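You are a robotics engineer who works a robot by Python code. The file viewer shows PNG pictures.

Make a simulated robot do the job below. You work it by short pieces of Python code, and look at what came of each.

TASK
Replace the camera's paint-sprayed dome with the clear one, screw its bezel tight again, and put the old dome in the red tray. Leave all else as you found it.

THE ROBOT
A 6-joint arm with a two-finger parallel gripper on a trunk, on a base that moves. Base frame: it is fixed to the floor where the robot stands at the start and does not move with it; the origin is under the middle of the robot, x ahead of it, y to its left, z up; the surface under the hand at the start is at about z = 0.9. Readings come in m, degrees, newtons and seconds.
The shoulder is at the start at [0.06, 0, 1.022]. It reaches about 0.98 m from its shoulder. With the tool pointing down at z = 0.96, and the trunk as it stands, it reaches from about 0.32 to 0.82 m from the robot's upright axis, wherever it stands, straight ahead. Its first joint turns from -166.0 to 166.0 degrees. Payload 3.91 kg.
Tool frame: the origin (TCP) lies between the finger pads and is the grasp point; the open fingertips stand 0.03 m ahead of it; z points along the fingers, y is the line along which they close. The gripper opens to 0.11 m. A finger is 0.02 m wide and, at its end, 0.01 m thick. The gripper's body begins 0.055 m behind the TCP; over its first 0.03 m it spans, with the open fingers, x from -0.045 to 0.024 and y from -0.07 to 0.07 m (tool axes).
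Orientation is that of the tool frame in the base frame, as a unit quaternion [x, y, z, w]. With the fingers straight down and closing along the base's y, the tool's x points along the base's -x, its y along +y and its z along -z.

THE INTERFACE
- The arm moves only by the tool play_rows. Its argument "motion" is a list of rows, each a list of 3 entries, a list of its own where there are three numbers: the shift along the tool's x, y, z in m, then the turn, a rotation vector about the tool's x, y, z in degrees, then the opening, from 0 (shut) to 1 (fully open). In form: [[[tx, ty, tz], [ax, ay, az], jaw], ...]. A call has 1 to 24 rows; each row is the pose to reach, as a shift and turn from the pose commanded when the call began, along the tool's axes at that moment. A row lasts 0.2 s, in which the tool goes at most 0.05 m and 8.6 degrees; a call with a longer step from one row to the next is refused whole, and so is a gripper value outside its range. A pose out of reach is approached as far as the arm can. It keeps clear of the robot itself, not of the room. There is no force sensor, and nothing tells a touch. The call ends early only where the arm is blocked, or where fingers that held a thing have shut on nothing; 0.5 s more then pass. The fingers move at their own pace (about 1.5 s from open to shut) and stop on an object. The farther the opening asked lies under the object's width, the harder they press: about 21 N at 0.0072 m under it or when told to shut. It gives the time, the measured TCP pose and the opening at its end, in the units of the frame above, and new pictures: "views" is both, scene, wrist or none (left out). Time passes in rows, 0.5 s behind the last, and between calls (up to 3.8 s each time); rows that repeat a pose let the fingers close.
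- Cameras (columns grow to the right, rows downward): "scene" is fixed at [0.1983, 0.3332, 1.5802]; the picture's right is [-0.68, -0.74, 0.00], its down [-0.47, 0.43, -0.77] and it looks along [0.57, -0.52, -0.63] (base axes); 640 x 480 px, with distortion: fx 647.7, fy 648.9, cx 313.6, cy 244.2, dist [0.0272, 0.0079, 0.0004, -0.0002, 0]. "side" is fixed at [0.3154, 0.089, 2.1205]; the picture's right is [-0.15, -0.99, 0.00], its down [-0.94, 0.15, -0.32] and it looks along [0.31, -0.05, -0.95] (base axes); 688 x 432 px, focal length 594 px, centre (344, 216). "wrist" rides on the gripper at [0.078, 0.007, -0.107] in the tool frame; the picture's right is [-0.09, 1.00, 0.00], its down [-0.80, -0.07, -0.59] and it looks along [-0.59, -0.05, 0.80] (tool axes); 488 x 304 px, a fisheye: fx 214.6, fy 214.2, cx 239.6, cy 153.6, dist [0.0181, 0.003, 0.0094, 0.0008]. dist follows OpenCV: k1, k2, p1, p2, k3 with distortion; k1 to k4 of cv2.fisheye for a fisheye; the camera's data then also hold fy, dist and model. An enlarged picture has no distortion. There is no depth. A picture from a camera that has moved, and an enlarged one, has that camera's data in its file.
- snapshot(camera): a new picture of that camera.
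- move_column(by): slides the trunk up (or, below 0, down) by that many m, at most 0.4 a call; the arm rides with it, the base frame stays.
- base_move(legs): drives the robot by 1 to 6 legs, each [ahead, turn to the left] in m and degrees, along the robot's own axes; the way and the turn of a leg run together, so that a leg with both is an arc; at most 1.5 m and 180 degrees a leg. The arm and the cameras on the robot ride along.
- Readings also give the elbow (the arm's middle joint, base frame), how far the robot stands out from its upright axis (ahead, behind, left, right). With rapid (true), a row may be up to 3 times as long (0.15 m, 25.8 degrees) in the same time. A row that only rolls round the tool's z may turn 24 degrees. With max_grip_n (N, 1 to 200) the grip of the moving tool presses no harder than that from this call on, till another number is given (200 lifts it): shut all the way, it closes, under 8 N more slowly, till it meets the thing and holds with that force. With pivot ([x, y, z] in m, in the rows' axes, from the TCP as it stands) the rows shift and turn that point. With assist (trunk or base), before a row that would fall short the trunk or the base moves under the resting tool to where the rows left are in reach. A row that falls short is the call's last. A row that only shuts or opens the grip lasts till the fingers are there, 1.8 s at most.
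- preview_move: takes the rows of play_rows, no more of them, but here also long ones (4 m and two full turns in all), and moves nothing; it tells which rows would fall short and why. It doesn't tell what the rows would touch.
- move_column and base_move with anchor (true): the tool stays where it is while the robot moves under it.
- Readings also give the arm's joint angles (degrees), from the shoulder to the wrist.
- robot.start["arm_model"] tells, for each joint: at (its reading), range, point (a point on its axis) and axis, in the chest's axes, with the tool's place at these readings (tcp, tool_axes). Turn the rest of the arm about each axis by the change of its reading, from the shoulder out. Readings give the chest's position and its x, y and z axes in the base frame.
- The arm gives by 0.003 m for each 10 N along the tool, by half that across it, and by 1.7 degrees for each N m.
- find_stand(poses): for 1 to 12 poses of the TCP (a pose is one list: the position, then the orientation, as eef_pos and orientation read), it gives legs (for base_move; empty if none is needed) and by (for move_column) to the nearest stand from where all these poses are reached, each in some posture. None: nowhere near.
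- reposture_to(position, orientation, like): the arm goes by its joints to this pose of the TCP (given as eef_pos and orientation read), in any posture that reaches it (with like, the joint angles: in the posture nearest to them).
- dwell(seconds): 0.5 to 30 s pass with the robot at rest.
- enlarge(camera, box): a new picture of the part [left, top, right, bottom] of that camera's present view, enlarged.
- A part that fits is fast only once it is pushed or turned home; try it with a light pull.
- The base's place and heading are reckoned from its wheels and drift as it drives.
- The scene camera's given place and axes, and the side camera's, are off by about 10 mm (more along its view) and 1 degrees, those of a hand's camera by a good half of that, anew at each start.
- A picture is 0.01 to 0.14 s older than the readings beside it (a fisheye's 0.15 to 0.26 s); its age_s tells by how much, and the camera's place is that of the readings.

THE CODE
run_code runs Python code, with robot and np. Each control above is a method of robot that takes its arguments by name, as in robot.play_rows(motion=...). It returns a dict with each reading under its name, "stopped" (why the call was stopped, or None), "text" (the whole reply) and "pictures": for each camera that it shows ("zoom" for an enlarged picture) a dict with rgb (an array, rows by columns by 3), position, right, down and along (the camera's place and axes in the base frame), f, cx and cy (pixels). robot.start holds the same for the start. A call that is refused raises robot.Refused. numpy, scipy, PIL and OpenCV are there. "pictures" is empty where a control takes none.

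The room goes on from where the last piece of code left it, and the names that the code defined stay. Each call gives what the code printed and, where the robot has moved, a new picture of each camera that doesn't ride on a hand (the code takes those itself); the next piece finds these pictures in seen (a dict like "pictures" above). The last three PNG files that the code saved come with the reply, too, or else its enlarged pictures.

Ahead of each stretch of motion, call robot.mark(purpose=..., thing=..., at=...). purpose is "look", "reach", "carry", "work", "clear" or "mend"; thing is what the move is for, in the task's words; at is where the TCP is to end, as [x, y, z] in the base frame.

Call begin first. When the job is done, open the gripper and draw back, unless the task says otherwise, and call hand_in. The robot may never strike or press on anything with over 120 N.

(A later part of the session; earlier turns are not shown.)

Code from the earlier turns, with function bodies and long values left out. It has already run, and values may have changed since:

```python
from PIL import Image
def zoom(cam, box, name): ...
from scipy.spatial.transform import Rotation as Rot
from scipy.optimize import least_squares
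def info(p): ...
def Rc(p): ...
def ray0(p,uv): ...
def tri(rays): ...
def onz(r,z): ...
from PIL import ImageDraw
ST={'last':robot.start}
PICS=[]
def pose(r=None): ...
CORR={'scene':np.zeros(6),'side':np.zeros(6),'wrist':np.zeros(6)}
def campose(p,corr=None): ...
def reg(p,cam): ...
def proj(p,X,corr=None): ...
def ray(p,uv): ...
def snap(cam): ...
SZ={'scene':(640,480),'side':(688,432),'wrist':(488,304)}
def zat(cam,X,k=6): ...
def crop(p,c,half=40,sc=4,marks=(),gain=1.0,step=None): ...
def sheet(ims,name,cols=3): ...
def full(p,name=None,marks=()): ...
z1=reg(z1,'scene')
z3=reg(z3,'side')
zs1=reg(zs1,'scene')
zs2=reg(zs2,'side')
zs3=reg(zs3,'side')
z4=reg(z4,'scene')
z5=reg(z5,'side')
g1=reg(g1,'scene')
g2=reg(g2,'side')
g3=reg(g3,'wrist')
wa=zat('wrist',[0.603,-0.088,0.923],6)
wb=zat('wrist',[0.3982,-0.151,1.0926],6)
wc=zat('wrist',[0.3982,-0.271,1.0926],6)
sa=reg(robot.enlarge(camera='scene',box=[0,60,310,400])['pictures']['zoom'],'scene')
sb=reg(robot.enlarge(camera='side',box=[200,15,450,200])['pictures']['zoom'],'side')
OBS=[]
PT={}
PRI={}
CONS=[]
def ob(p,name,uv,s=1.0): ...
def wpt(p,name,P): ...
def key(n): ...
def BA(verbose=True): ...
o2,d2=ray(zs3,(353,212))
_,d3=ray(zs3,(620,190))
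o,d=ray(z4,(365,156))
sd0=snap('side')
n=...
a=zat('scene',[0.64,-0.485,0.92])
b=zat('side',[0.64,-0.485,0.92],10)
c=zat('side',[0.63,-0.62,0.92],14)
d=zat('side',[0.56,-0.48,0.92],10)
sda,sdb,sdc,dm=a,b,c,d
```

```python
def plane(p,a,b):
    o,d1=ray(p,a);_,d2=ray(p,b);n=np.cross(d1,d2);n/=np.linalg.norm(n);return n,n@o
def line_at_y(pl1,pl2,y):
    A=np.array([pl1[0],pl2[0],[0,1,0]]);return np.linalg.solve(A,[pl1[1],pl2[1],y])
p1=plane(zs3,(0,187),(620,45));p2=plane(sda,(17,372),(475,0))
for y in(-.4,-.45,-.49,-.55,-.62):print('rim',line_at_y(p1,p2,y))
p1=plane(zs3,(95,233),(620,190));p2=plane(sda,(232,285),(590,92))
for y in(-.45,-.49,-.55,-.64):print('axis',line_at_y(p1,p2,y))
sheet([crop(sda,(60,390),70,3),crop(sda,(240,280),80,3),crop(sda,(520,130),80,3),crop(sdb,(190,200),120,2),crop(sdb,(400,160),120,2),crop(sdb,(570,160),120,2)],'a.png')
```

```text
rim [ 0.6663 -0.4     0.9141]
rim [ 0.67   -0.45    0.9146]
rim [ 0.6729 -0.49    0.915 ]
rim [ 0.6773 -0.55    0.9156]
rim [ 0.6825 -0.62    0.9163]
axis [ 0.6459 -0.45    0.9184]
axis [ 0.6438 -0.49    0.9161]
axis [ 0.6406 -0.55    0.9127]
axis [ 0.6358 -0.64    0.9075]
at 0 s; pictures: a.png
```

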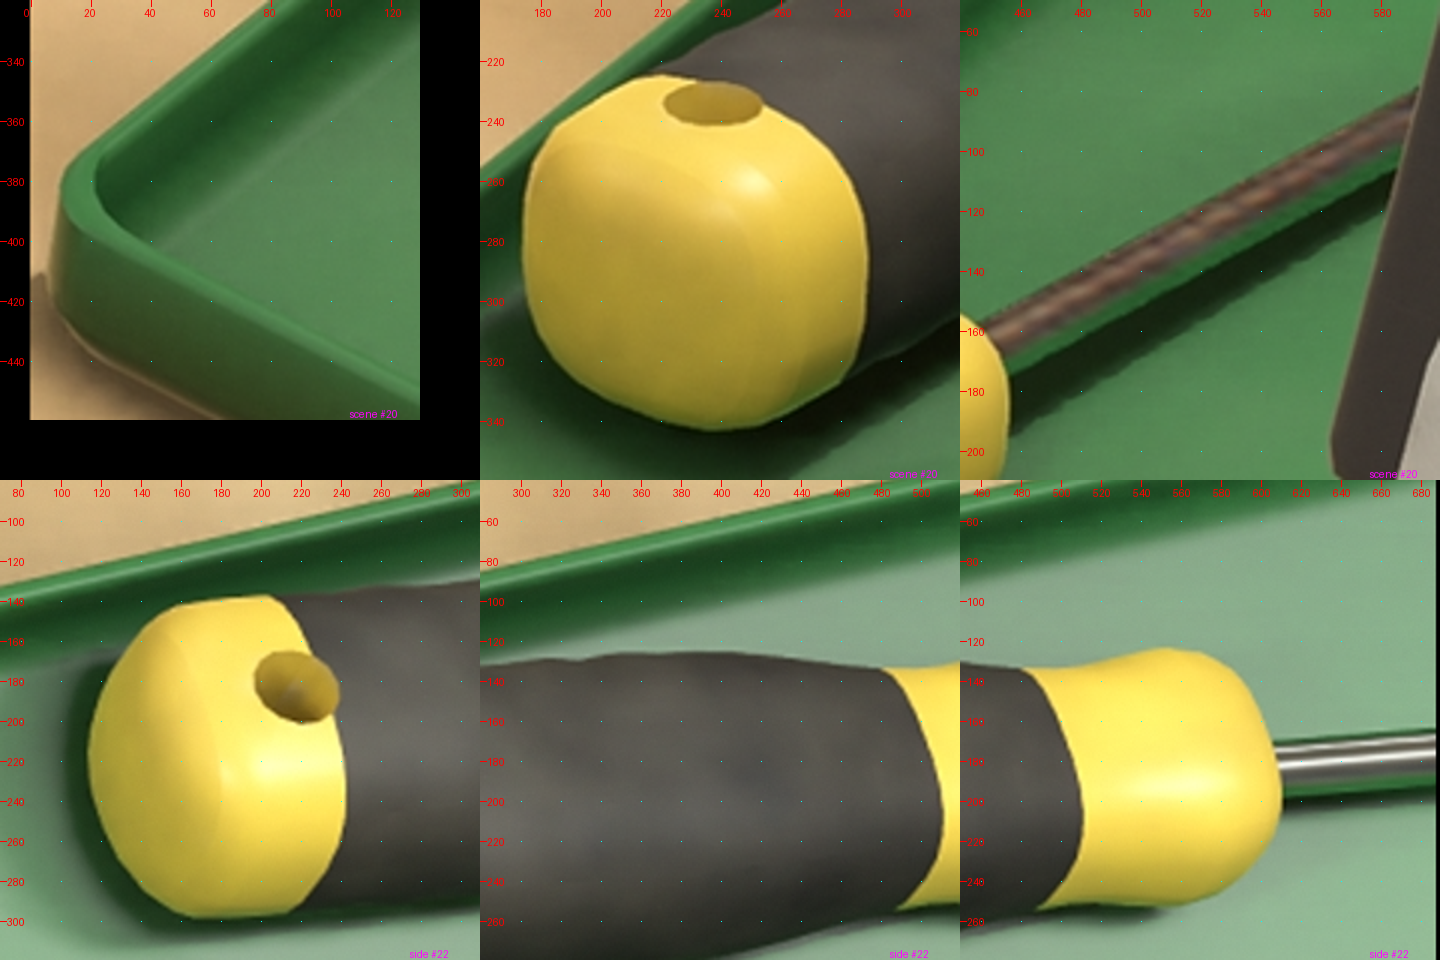

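```python
from scipy.spatial.transform import Slerp
from scipy.ndimage import gaussian_filter1d
CMD={'p':np.array([0.3982,-0.2108,1.1226]),'R':np.diag([-1.,1,-1]),'j':1.0}
def rz(a): return Rot.from_euler('z',a,degrees=True).as_matrix()
def ry(a): return Rot.from_euler('y',a,degrees=True).as_matrix()
def rx(a): return Rot.from_euler('x',a,degrees=True).as_matrix()
def Rdown(h): return rz(h-180)@np.diag([-1.,1,-1])   # h: heading of tool x
def torows(ps,c=None):
    c=c or CMD;rows=[];prev=np.zeros(3)
    for p,R,j in ps:
        v=Rot.from_matrix(c['R'].T@R).as_rotvec(degrees=True);n=np.linalg.norm(v)
        if n>1e-6:
            v2=v-360*v/n
            if np.linalg.norm(v2-prev)<np.linalg.norm(v-prev): v=v2
        prev=v
        rows.append([[round(float(x),6) for x in c['R'].T@(p-c['p'])],[round(float(x),4) for x in v],round(float(np.clip(j,0,1)),4)])
    return rows
def report(r):
    p,R=pose(r)
    print('t',r['t'],'pos',p,'err mm',np.round((p-CMD['p'])*1000,1),'rot',np.round(Rot.from_matrix(R@CMD['R'].T).as_rotvec(degrees=True),2),'w',r['width'],'J',r['joint angles'],'stopped',r['stopped'])
def play(ps,quiet=False,**kw):
    for i in range(0,len(ps),24):
        ch=ps[i:i+24]
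        r=robot.play_rows(motion=torows(ch),**kw);ST['last']=r
        CMD['p'],CMD['R'],CMD['j']=np.array(ch[-1][0],float),ch[-1][1].copy(),ch[-1][2]
        if not quiet or r['stopped']: report(r)
        if r['stopped']:
            print(r['text']);raise RuntimeError('stopped')
    return r
def path(wps,v=0.04,w=7.5,smooth=0.8,start=None,nmin=2):
    """wps: (p,R,jaw[,speed]) ; flowing path with eased ends"""
    s=start or (CMD['p'],CMD['R'],CMD['j'])
    W=[s]+list(wps);T=[0]
    for a,b in zip(W[:-1],W[1:]):
        vv=b[3] if len(b)>3 else v
        T.append(T[-1]+max(np.linalg.norm(np.array(b[0])-a[0])/vv,np.degrees(Rot.from_matrix(a[1].T@b[1]).magnitude())/w,1e-3))
    T=np.array(T);pad=1.5*smooth;N=max(nmin,int(np.ceil(T[-1]+2*pad)))
    tt=np.linspace(-pad,T[-1]+pad,N+1)[1:];P=np.array([x[0] for x in W],float);J=np.array([x[2] for x in W],float)
    sl=Slerp(T,Rot.from_matrix([x[1] for x in W]));out=[]
    u=np.linspace(-1,1,21);k=1-np.abs(u);k/=k.sum()
    for t in tt:
        ts=np.clip(t+u*pad,0,T[-1])
        out.append((np.array([k@np.interp(ts,T,P[:,i]) for i in range(3)]),sl(ts).mean(k).as_matrix(),float(k@np.interp(ts,T,J))))
    out[-1]=(P[-1],W[-1][1],float(J[-1]))
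    return out
def prev(ps):
    if len(ps)>24: ps=[ps[int(i)] for i in np.linspace(0,len(ps)-1,24)]
    print(len(ps),robot.preview_move(motion=torows(ps))['text'])
AM=robot.start['arm_model']
def fk(q,allpts=False):
    M=np.eye(4);pts=[]
    for i in range(7):
        a=np.array(AM['axis'][i]);pt=np.array(AM['point'][i]);pts.append(M[:3,:3]@pt+M[:3,3])
        if np.linalg.norm(a)<.5: continue
        R=Rot.from_rotvec(a/np.linalg.norm(a)*np.radians(q[i]-AM['at'][i])).as_matrix();T=np.eye(4);T[:3,:3]=R;T[:3,3]=pt-R@pt;M=M@T
    c=np.array(ST['last']['chest position'])
    if allpts: return np.array(pts)+c
    return M[:3,:3]@AM['tcp']+M[:3,3]+c, M[:3,:3]@np.array(AM['tool_axes']).T
def ik(p,R,q0):
    def f(q):
        a,B=fk(q);return np.r_[(a-p)*1000,Rot.from_matrix(B@R.T).as_rotvec(degrees=True)*5,(q-q0)*1e-3]
    return least_squares(f,np.array(q0,float)).x
def iks(ps):
    q=np.array(ST['last']['joint angles'],float);o=[]
    for x in ps: q=ik(x[0],x[1],q);o.append(q)
    return np.array(o)
HSD=270-3.1
TH=42
Rg=Rdown(HSD)@ry(90-TH); print(Rg)
G=np.array([0.6438,-0.489,0.917]); GT=np.array([0,0,0.019])
pg=G-Rg@GT
pre=pg-Rg[:,2]*0.065
ps=path([(pre-Rg[:,2]*0.05+[-.01,0,0.01],Rg,0.5),(pre,Rg,0.44,0.03)])
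prev(ps);print(np.round(iks(ps),0))
```

```text
[[-0.0362 -0.9985 -0.0402]
 [-0.6682  0.0541 -0.7421]
 [ 0.7431  0.     -0.6691]]
18 every row is in reach
[[ 32.   0.   0. 110.  -0.  70. -32.]
 [ 31.   3.  -0. 108.  -3.  70. -34.]
 [ 29.   7.  -0. 105.  -7.  70. -37.]
 [ 28.  10.  -0. 102. -11.  70. -40.]
 [ 27.  14.  -0.  99. -15.  70. -44.]
 [ 26.  17.  -0.  97. -19.  70. -47.]
 [ 25.  20.  -0.  94. -24.  69. -51.]
 [ 24.  23.  -0.  92. -28.  69. -54.]
 [ 23.  26.   0.  89. -32.  68. -58.]
 [ 23.  29.   0.  87. -36.  67. -61.]
 [ 22.  32.   0.  85. -40.  65. -65.]
 [ 22.  34.   0.  83. -45.  64. -69.]
 [ 22.  37.   0.  81. -49.  62. -72.]
 [ 22.  39.   0.  79. -53.  60. -76.]
 [ 22.  42.   0.  77. -56.  57. -78.]
 [ 24.  45.   0.  76. -57.  56. -78.]
 [ 25.  47.   0.  74. -58.  55. -78.]
 [ 25.  47.   0.  74. -58.  55. -78.]]
at 0 s; pictures: scene, side
```

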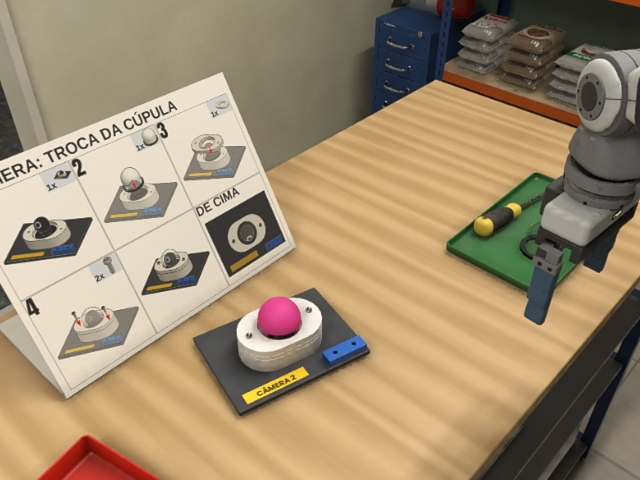

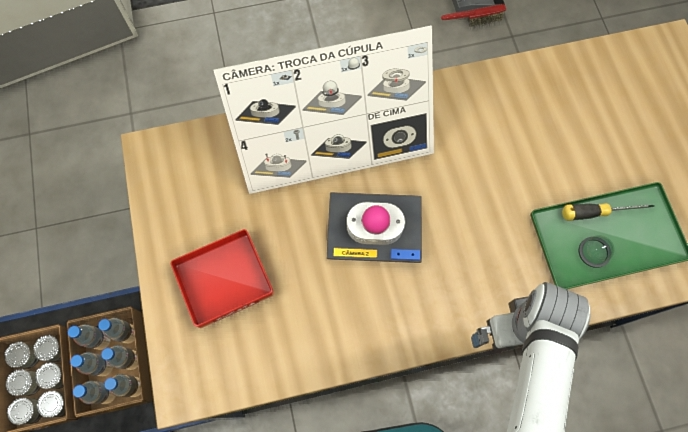

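```python
def mark(purpose,thing,at): robot.mark(purpose=purpose,thing=thing,at=[round(float(x),4) for x in at])
mark('reach','screwdriver',pg)
r=play(ps); print(r['text'])
a1=zat('wrist',G,3);a2=zat('scene',G+[0,.04,.03],5);a3=zat('side',G+[0,0.02,.02],6);a4=zat('wrist',[0.636,-0.63,0.91],4)
sheet([full(a1),full(a2),full(a4),full(a3)],'a.png',2)
print(info(r['pictures'].get('scene',{})), a2['position'],a3['position'])
```

```text
t 4.2 pos [ 0.6478 -0.4267  0.9735] err mm [ 0.6 -0.   0.3] rot [ 0.16 -0.08 -0.06] w 0.0478 J [24.8, 47.0, 0.0, 73.7, -57.6, 54.7, -78.2] stopped None
t: 4.2
eef_pos: [0.6478, -0.4267, 0.9735]
orientation: [-0.628, 0.664, -0.279, -0.294]
width: 0.0478
joint angles: [24.8, 47.0, 0.0, 73.7, -57.6, 54.7, -78.2]
elbow: [0.3478, -0.1307, 1.2659]
joints allow a turn about the tool's z of: [250.0, -90.0]
trunk travel left (down, up): [-0.447, 0.163]
robot x, y, heading: [0.0002, 0.0001, 0.1]
stands out: [0.708, 0.26, 0.263, 0.457]
chest position: [0.0004, -0.0006, 1.0215]
chest axes: [[1.0, 0.0001, -0.0002], [-0.0001, 1.0, 0.0], [0.0002, 0.0, 1.0]]
{} [0.1983 0.3332 1.5802] [0.3154 0.089  2.1205]
at 4 s; pictures: scene, side, a.png
```

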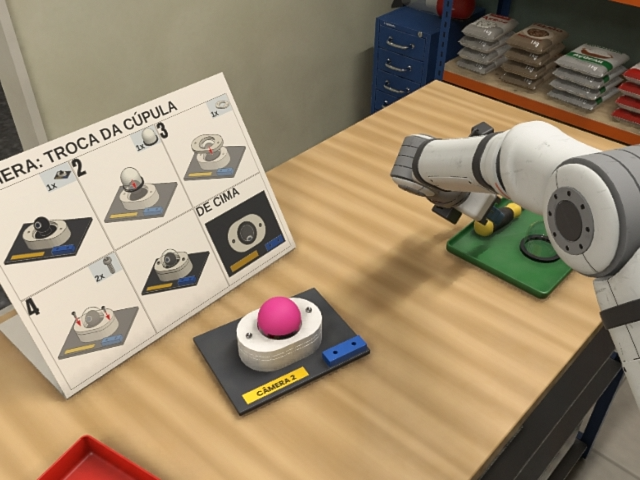

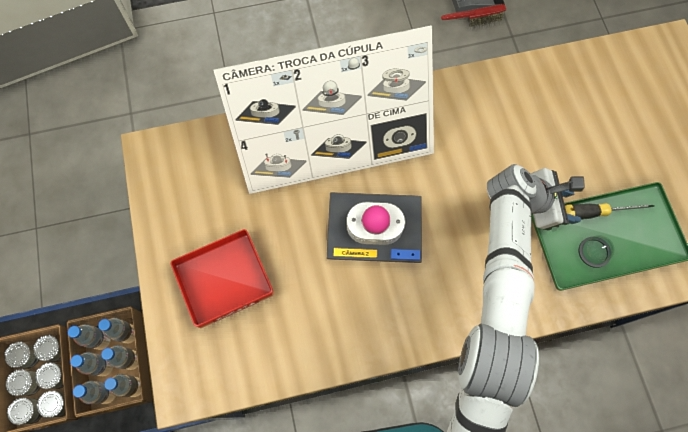

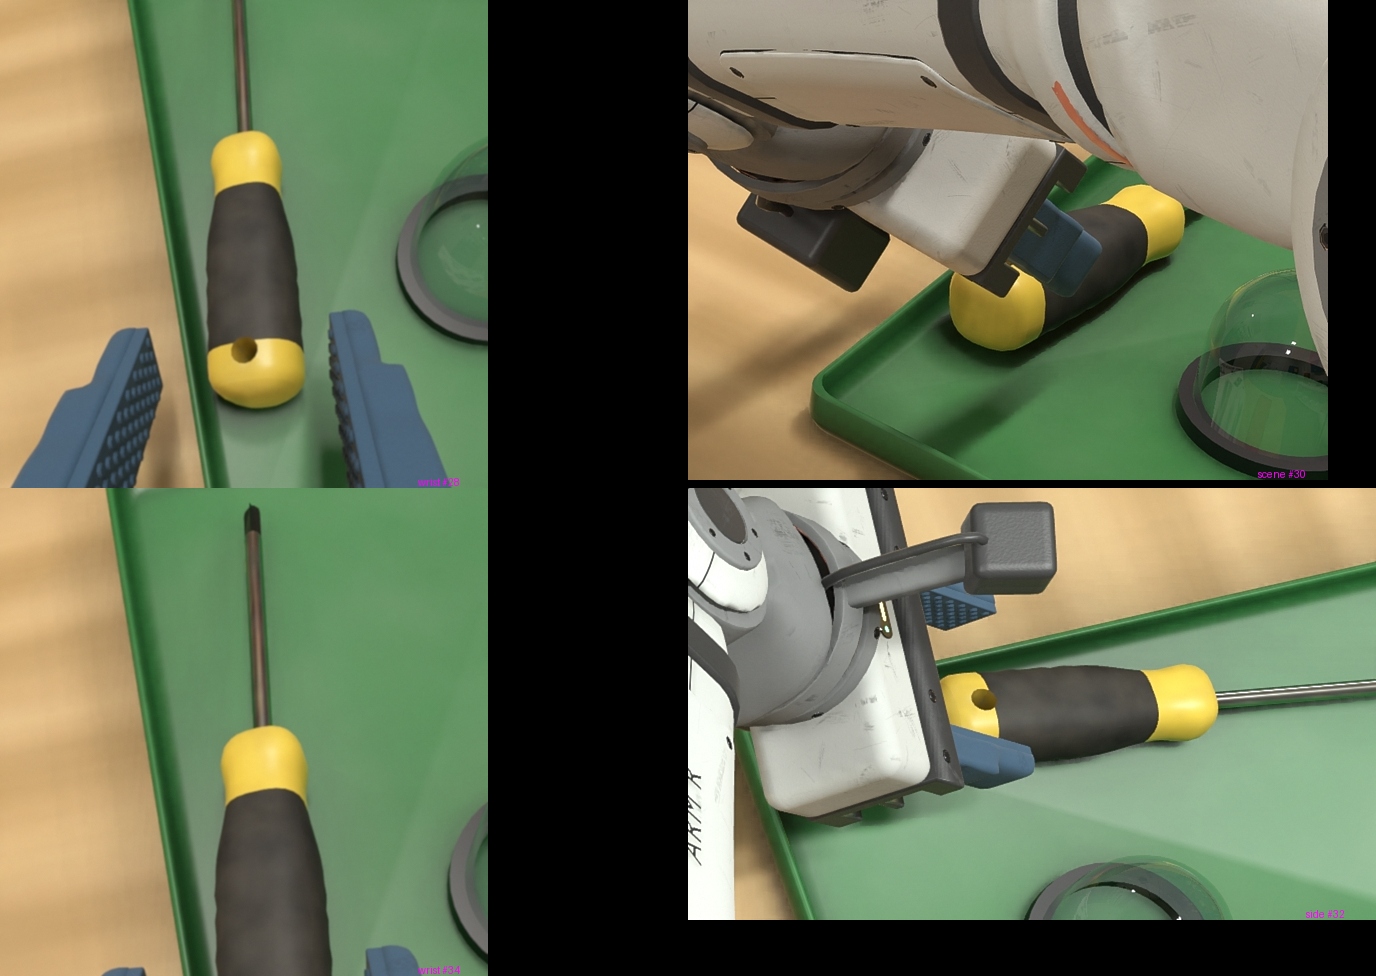

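```python
def tw(x,p=None):
    tp,tR=pose() if p is None else (p['tp'],p['tR']); return tp+tR@np.array(x,float)
def fp(p,n): return proj(p,wpt(p,n,PT))
b1=zat('wrist',tw([0,0,.03]),5);b2=zat('wrist',[0.636,-0.635,0.91],14);b3=zat('side',tw([0,0,.03]),8)
FC=['f+c1','f+c2','f-c1','f-c2']
sheet([crop(b1,(fp(b1,'f+c1')+fp(b1,'f+c2'))/2,80,3,[fp(b1,n) for n in FC],1.5),crop(b1,(fp(b1,'f-c1')+fp(b1,'f-c2'))/2,80,3,[fp(b1,n) for n in FC],1.5),crop(b1,proj(b1,PT['sdhole']),80,3,[proj(b1,PT['sdhole'])]),
 crop(b3,fp(b3,'f-c1'),60,4,[fp(b3,n) for n in FC],1.5),crop(b3,fp(b3,'f+c2'),60,4,[fp(b3,n) for n in FC],1.5),crop(b2,(244,244),240,1)],'a.png')
sheet([crop(sdc,(400,200),80,3),crop(a2,fp(a2,'f+c2'),60,4,[fp(a2,n) for n in FC],1.5)],'b.png')
```

```text
at 4 s; pictures: a.png, b.png
```

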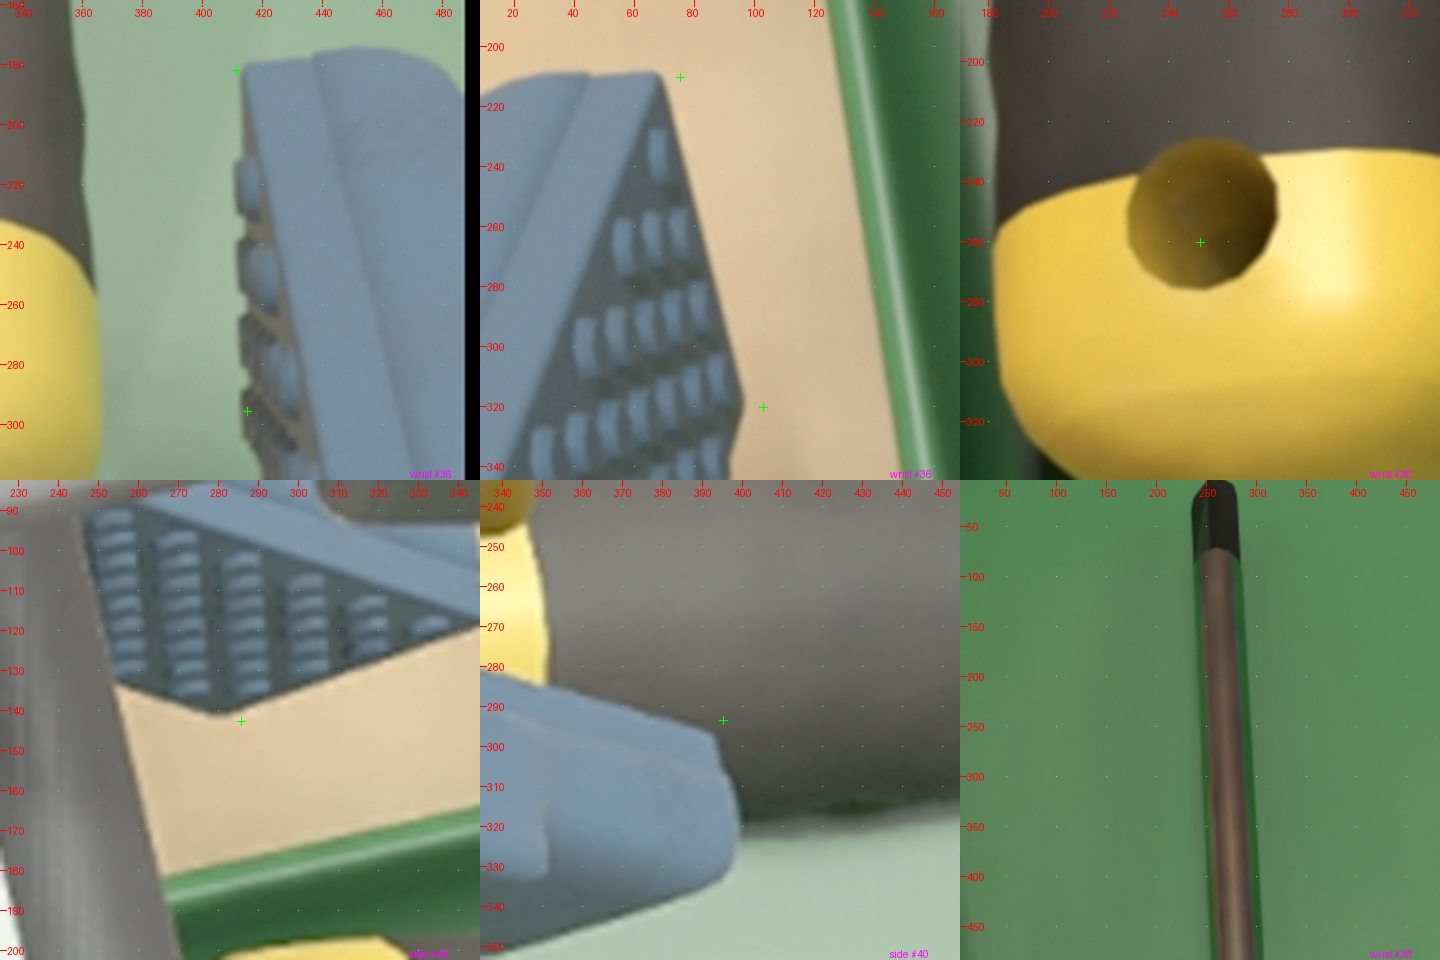

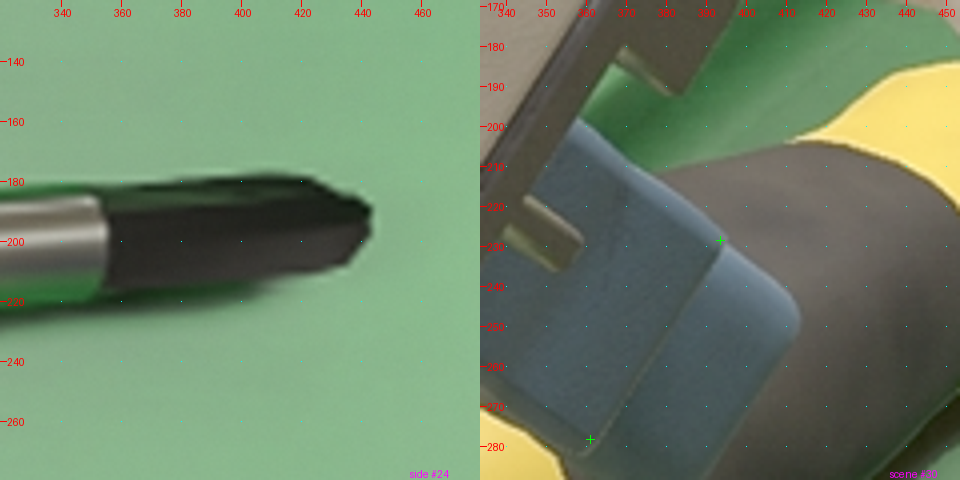

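```python
PRI['fc1']=(np.array([-.01,0.0005,.03]),np.array([.0007,.0007,.0005]));PRI['fc2']=(np.array([.01,0.0005,.03]),np.array([.0007,.0007,.0005]))
ob(b1,'f+c2',(413,180),1.5);ob(b1,'f-c2',(69,208),1.5);ob(b1,'f-c1',(97,318),1.5);ob(b1,'sdhole',(251,251),2)
ob(b3,'f-c1',(280.5,142),1.5);ob(b3,'f+c2',(393,297),1.5)
OBS[:]=[o for o in OBS if not(o[1]=='sdhole' and o[0]['cam']!='wrist')]
ob(sda,'sdhole',(237,234.3),1);ob(sdb,'sdhole',(217.7,183),1.5)
ob(sdc,'sdtip',(442,193),2.5);ob(a4,'sdtip',(251,504-488),1.5)
BA()
def planeW(p,a,b): return plane(p,a,b)
def line_fit_y(pls,y):
    A=np.array([[p[0][0],p[0][2]] for p in pls]);b=np.array([p[1]-p[0][1]*y for p in pls]);x=np.linalg.lstsq(A,b,rcond=None)[0];return np.array([x[0],y,x[1]]),np.round((A@x-b)*1000,1)
pls=[plane(zs3,(0,187),(620,45)),plane(sda,(17,369),(475,0)),plane(b1,(124,190),(147,340))]
for y in(-.45,-.47,-.49,-.51):print('rim',line_fit_y(pls,y))
pls=[plane(zs3,(95,233),(620,190)),plane(sda,(232,285),(590,92)),plane(a1,(256.5,365),(237.5,0))]
for y in(-.45,-.49,-.55,-.6):print('axis',line_fit_y(pls,y))
for uv in [(208,365),(304,360),(207,275),(298,270),(216,195),(281,190),(211,160),(281,158),(257,408),(245,131)]: print(uv,onz(ray(a1,uv),.918))
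```

```text
scene [-5.3463  5.6224 -0.1675] [ 0.6948 -0.0958  0.2505]
side [-0.9179  4.1491  7.071 ] [0.37   0.2705 0.1399]
wrist [ 7.9966 -0.6285  5.7888] [-0.0662  0.0517  0.1882]
L [0.6924 0.0049 0.9532] [1.8 1.5 1.9]
R [ 0.6744 -0.0848  0.9532] [1.4 1.2 1.9]
fb1 [-0.0055  0.0154 -0.0473] [0.2 1.8 1.7]
fb2 [ 0.0055  0.0154 -0.0473] [0.2 1.8 1.7]
fc1 [-0.0096  0.001   0.03  ] [0.1 0.2 0.3]
fc2 [0.0096 0.001  0.03  ] [0.1 0.2 0.4]
hL [ 0.6132 -0.0765  0.9215] [1.3 1.3 1.8]
hR [ 0.6072 -0.1059  0.9215] [1.3 1.2 1.8]
p1 [0.7751 0.0426 0.9099] [2.5 1.8 2.2]
p2 [ 0.7359 -0.1518  0.9099] [1.9 1.4 2.2]
p3 [0.6298 0.0722 0.9099] [2.1 2.  2.2]
p4 [ 0.5911 -0.1223  0.9099] [1.4 1.6 2.2]
s1 [ 0.9828 -0.1887  1.1631] [3.6 2.1 3.4]
s2 [0.8022 0.2149 0.9046] [3.8 2.4 4. ]
s3 [ 0.8328 -0.199   0.9046] [2.8 2.  4. ]
s4 [ 0.8904 -0.0544  1.0244] [3.5 1.9 4. ]
s5 [0.8786 0.0791 1.028 ] [3.7 2.  3.9]
sdhole [ 0.648  -0.4554  0.9347] [0.6 0.9 1.9]
sdtip [ 0.6339 -0.642   0.9134] [0.8 1.9 2.3]
y1 [0.6493 0.0534 0.91  ] [1.9 1.8 2.1]
y2 [ 0.6315 -0.0349  0.91  ] [1.6 1.5 2.1]
y3 [ 0.6163 -0.0319  0.91  ] [1.5 1.5 2.1]
y4 [0.634  0.0563 0.91  ] [1.9 1.8 2.1]
cost 12.360338157885531
rim (array([ 0.6706, -0.45  ,  0.9149]), array([-0.5,  0.1, -0.4]))
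rim (array([ 0.6719, -0.47  ,  0.9153]), array([-0.4,  0.1, -0.3]))
rim (array([ 0.6731, -0.49  ,  0.9157]), array([-0.3,  0.1, -0.2]))
rim (array([ 0.6744, -0.51  ,  0.9162]), array([-0.2,  0. , -0.1]))
axis (array([ 0.6457, -0.45  ,  0.9197]), array([ 0.1, -0. , -0.1]))
axis (array([ 0.6434, -0.49  ,  0.9175]), array([ 0.1, -0.1, -0.1]))
axis (array([ 0.6401, -0.55  ,  0.9143]), array([ 0.2, -0.1, -0.1]))
axis (array([ 0.6373, -0.6   ,  0.9116]), array([ 0.2, -0.1, -0.2]))
(208, 365) [ 0.6626 -0.4574  0.918 ]
(304, 360) [ 0.6287 -0.4546  0.918 ]
(207, 275) [ 0.6597 -0.4917  0.918 ]
(298, 270) [ 0.6265 -0.4886  0.918 ]
(216, 195) [ 0.6533 -0.5236  0.918 ]
(281, 190) [ 0.6287 -0.5217  0.918 ]
(211, 160) [ 0.6538 -0.5388  0.918 ]
(281, 158) [ 0.627  -0.5352  0.918 ]
(257, 408) [ 0.647  -0.4396  0.918 ]
(245, 131) [ 0.6394 -0.5492  0.918 ]
at 4 s; pictures: none, as the robot has not moved
```

```python
CN=np.array([-0.01,0,0.03])
def atc(c): return np.array(c)-Rg@CN
j=0.041/0.11
pg=atc([0.6366,-0.487,0.9062])
mark('reach','screwdriver',pg)
ps=path([(atc([0.6436,-0.481,0.9285]),Rg,j,0.02),(atc([0.6425,-0.486,0.9195]),Rg,j,0.008),(atc([0.6350,-0.4865,0.9185]),Rg,j,0.004),(pg-[0.0008,0,0],Rg,j,0.005)],smooth=0.5)
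ps+= [(ps[-1][0],Rg,0.0)]
r=play(ps)
a1=zat('wrist',tw([0,0,.02]),3);a3=zat('side',tw([0,0,.02]),6);a2=zat('scene',tw([0,0,.02]),6)
sheet([full(a1),full(a3),full(a2)],'a.png',2)
```

```text
t 7.1 pos [ 0.6372 -0.4705  0.9348] err mm [0.6 0.9 1.1] rot [ 0.16 -0.23  0.01] w 0.0336 J [28.6, 51.3, 0.0, 71.8, -59.9, 50.6, -77.7] stopped None
at 7 s; pictures: scene, side, a.png
```

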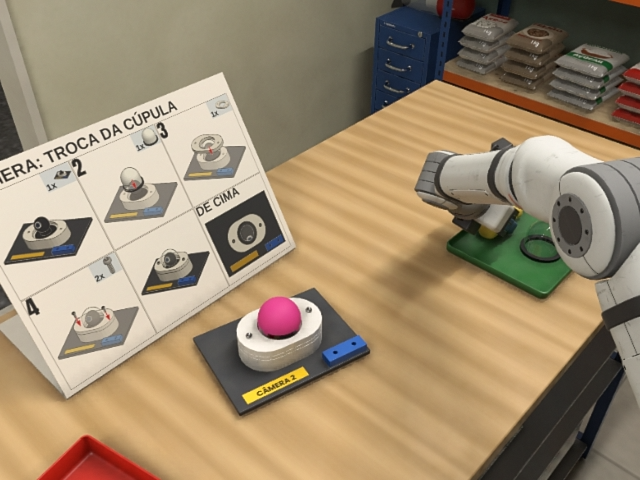

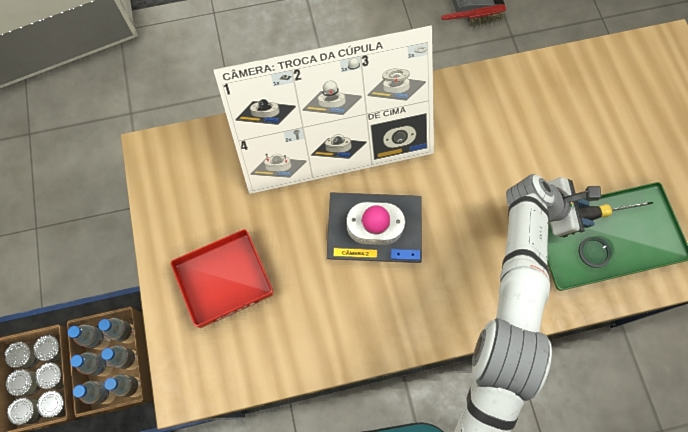

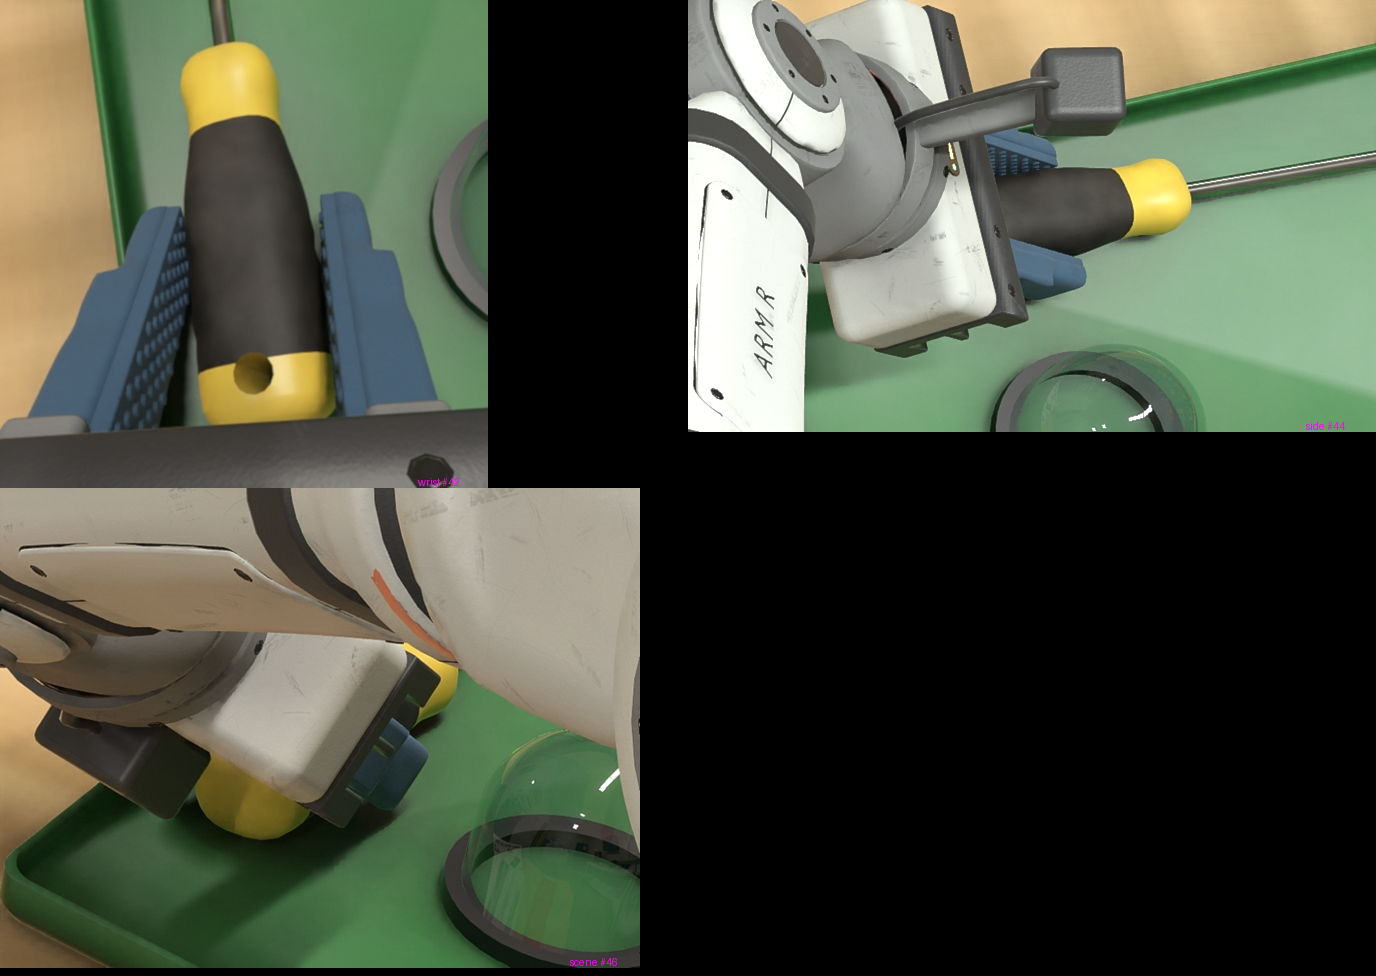

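```python
r=robot.snapshot(camera='wrist');print(r['text'],r.keys())
def tt(X,p=None):
    tp,tR=pose() if p is None else (p['tp'],p['tR']); return tR.T@(np.array(X)-tp)
a4=zat('wrist',[0.64,-0.63,0.915],3);a3=zat('side',[0.64,-0.61,0.915],10)
sheet([full(a4),full(a3)],'a.png')
```

```text
taken dict_keys(['stopped', 'text', 'taken', 'pictures'])
at 7 s; pictures: a.png
```

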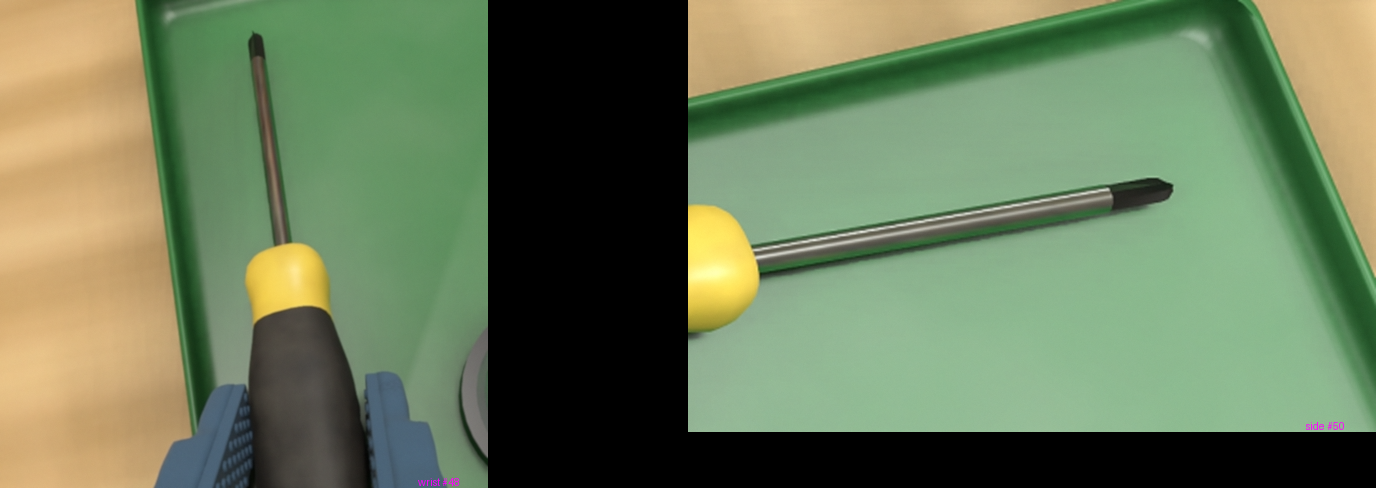

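```python
X,e=tri([ray(a4,(254,31)),ray(a3,(1173-688,186))]);print(X,e,tt(X))
Xh,e=tri([ray(a4,(283,243)),ray(a3,(757-688,258))]);print(Xh,e,tt(Xh))
GP=np.array([-0.001,0,0.022])
def RS(h,t): return Rdown(h)@ry(t)   # t>0: fingers lean toward the tool-x heading
def gp(g,R): return np.array(g,float)-R@GP
g0=CMD['p']+CMD['R']@GP
HP=78.65
R1=RS(HSD,48);R2=RS(235,10);R3=RS(150,-25);R4=RS(HP,-39)
ge=np.r_[PT['R'][:2],1.145]
ps=path([(gp(g0+[0,0.005,0.035],R1),R1,0,0.02),(gp([0.645,-0.42,1.10],R2),R2,0),(gp([0.67,-0.22,1.16],R3),R3,0),(gp(ge,R4),R4,0)],w=8.2)
prev(ps);print(np.round(iks(ps),0)[::3],len(ps))
```

```text
[ 0.6414 -0.6431  0.9123] [0.39, 0.39] [ 0.0988 -0.0135  0.1427]
[ 0.6372 -0.5433  0.924 ] [0.43, 0.43] [ 0.0408 -0.0039  0.0611]
24 every row is in reach
[[ 29.  51.  -0.  72. -60.  51. -78.]
 [ 28.  48.  -0.  67. -48.  58. -86.]
 [ 30.  51.  -0.  44. -24.  81. -93.]
 [ 32.  61.  -0.  11.  -9. 107. -84.]
 [ 30.  75.  -0. -22.  -3. 122. -59.]
 [ 27.  80.  -0. -38.   0. 125. -32.]
 [ 22.  83.  -0. -50.  -2. 126.  -6.]
 [ 14.  85.  -0. -56. -16. 126.  15.]
 [  5.  86.  -0. -53. -35. 126.  32.]
 [ -2.  84.  -0. -44. -49. 129.  54.]
 [ -5.  82.  -0. -35. -54. 131.  69.]] 31
at 7 s; pictures: scene, side
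```

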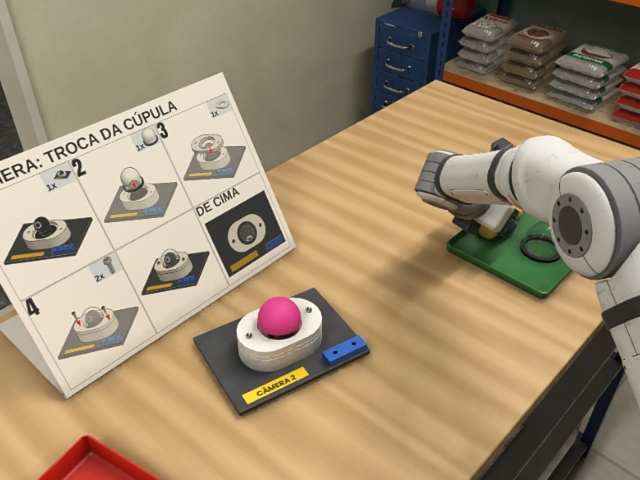

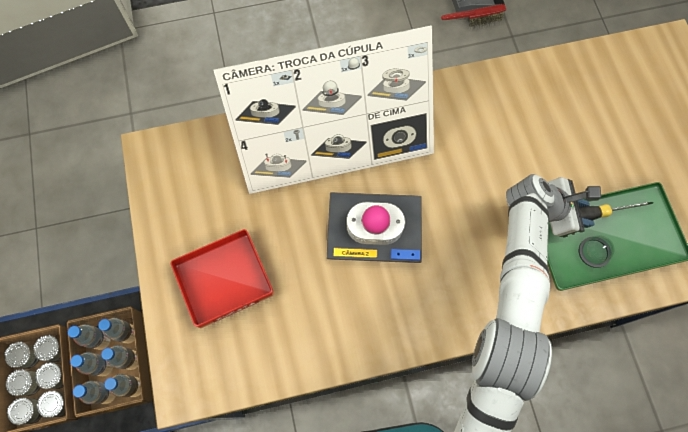

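```python
R1=RS(HSD,48);R2=RS(240,18);R3=RS(160,-18);R4=RS(HP,-39)
ps=path([(gp(g0+[0,0.005,0.035],R1),R1,0,0.02),(gp([0.625,-0.37,1.07],R2),R2,0),(gp([0.64,-0.21,1.14],R3),R3,0),(gp(ge,R4),R4,0)],w=8.2)
Q=iks(ps);print(np.round(Q,0)[::3],len(ps))
if Q[:,3].min()>30 and Q[:,5].max()<110:
    mark('carry','screwdriver',ps[-1][0])
    r=play(ps)
    TIP=np.array([0.0988,-0.008,0.1427])
    a1=zat('wrist',tw(TIP),3);a2=zat('scene',tw(TIP)+[0,0,.08],2.5);a3=zat('side',tw(TIP)+[0,0,0.05],4)
    sheet([full(a1),full(a2),full(a3)],'a.png',2)
```

```text
[[ 29.  51.  -0.  72. -60.  51. -78.]
 [ 28.  47.   0.  68. -47.  58. -85.]
 [ 27.  44.   0.  56. -24.  79. -87.]
 [ 27.  40.   0.  56. -12.  84. -70.]
 [ 25.  33.   0.  64.  -5.  79. -46.]
 [ 23.  26.   0.  73.  -1.  70. -22.]
 [ 18.  20.   0.  80.  -3.  61.   6.]
 [  9.  20.   0.  81. -20.  62.  44.]
 [  2.  25.   0.  75. -32.  74.  77.]
 [ -4.  34.   0.  62. -37.  91. 101.]] 30
t 12.4 pos [ 0.6559 -0.134   1.1615] err mm [-0.6  0.4  0.4] rot [-0.25 -0.    0.2 ] w 0.0337 J [4.0, 23.3, 0.0, 77.8, -29.0, 68.6, 66.5] stopped None
t 14.2 pos [ 0.678  -0.0702  1.1613] err mm [ 0.8  0.3 -0.2] rot [-0.16  0.27 -0.1 ] w 0.0336 J [-5.0, 37.7, 0.0, 57.4, -37.5, 96.4, 105.8] stopped None
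at 14 s; pictures: scene, side, a.png
```

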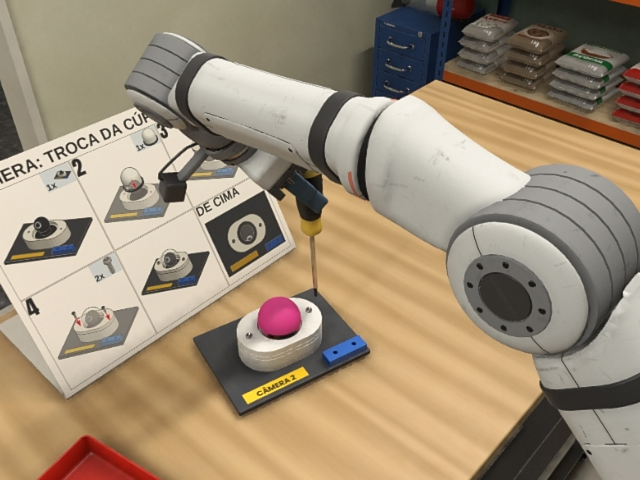

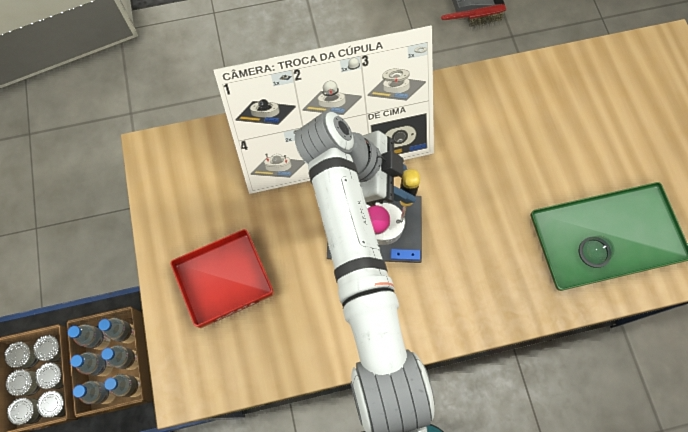

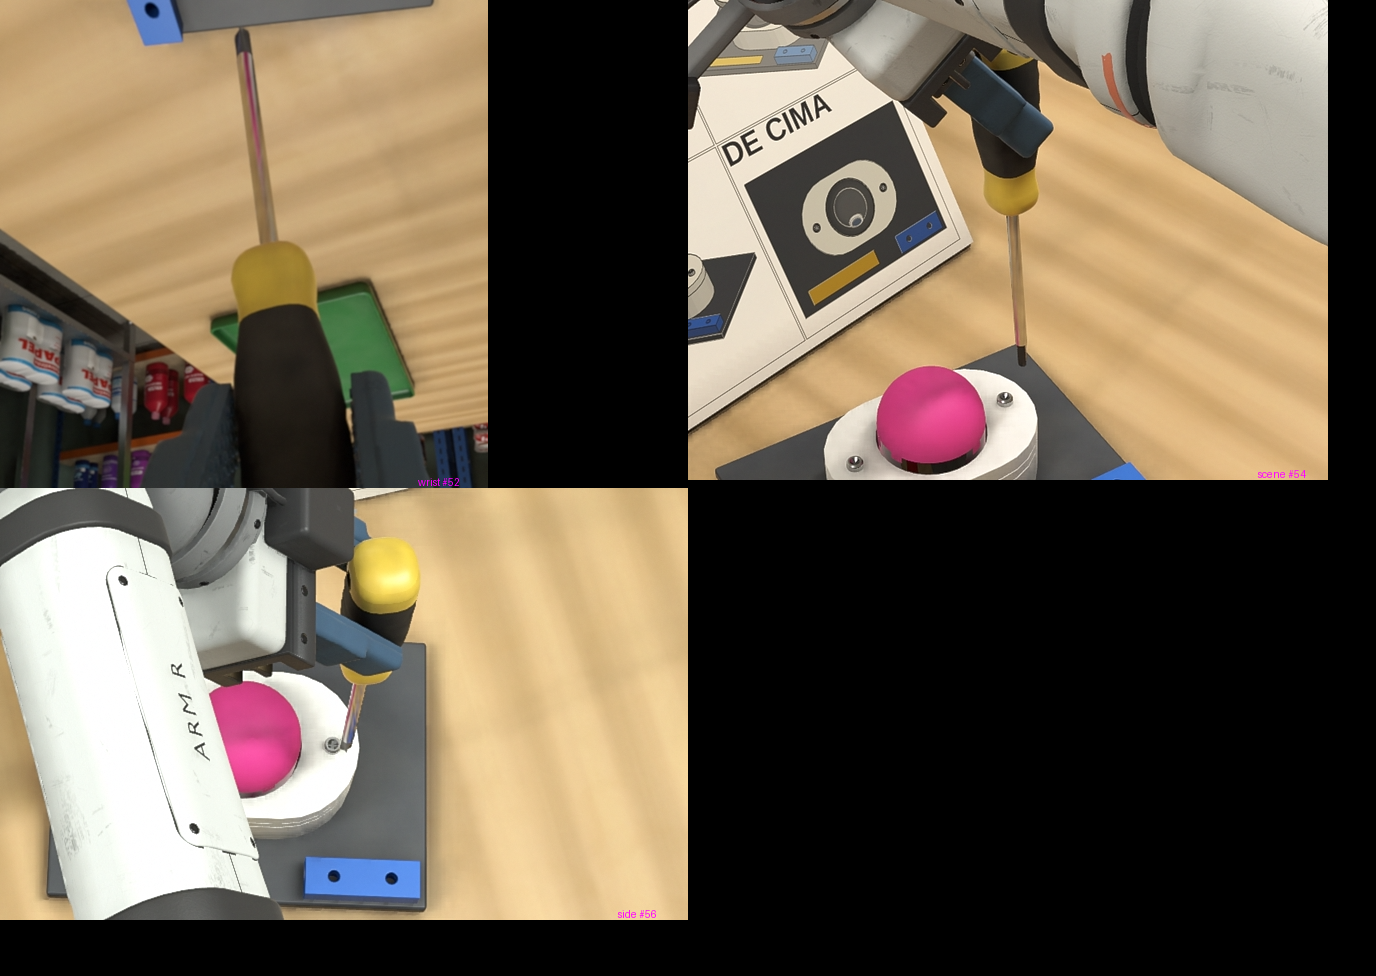

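```python
TIP=np.array([0.0988,-0.0135,0.1427])
def look3(X,marks=(),name='a.png',half=(120,90,70),k=(7,6,7)):
    P=[zat('wrist',X,k[0]),zat('scene',X,k[1]),zat('side',X,k[2])]
    sheet([crop(p,proj(p,X),h,240/h,[proj(p,m) for m in marks]) for p,h in zip(P,half)],name)
    return P
c1=look3(tw(TIP),[tw(TIP)],'a.png',(60,40,40))
c2=look3(PT['R'],[PT['R']],'b.png',(60,40,40))
c3=zat('wrist',PT['L'],7);c4=zat('wrist',PT['hL']/2+PT['hR']/2,7)
sheet([crop(c3,proj(c3,PT['L']),60,4,[proj(c3,PT['L'])]),crop(c4,proj(c4,PT['hL']),60,4,[proj(c4,PT['hL'])]),crop(c4,proj(c4,PT['hR']),60,4,[proj(c4,PT['hR'])])],'c.png')
```

```text
at 14 s; pictures: a.png, b.png, c.png
```

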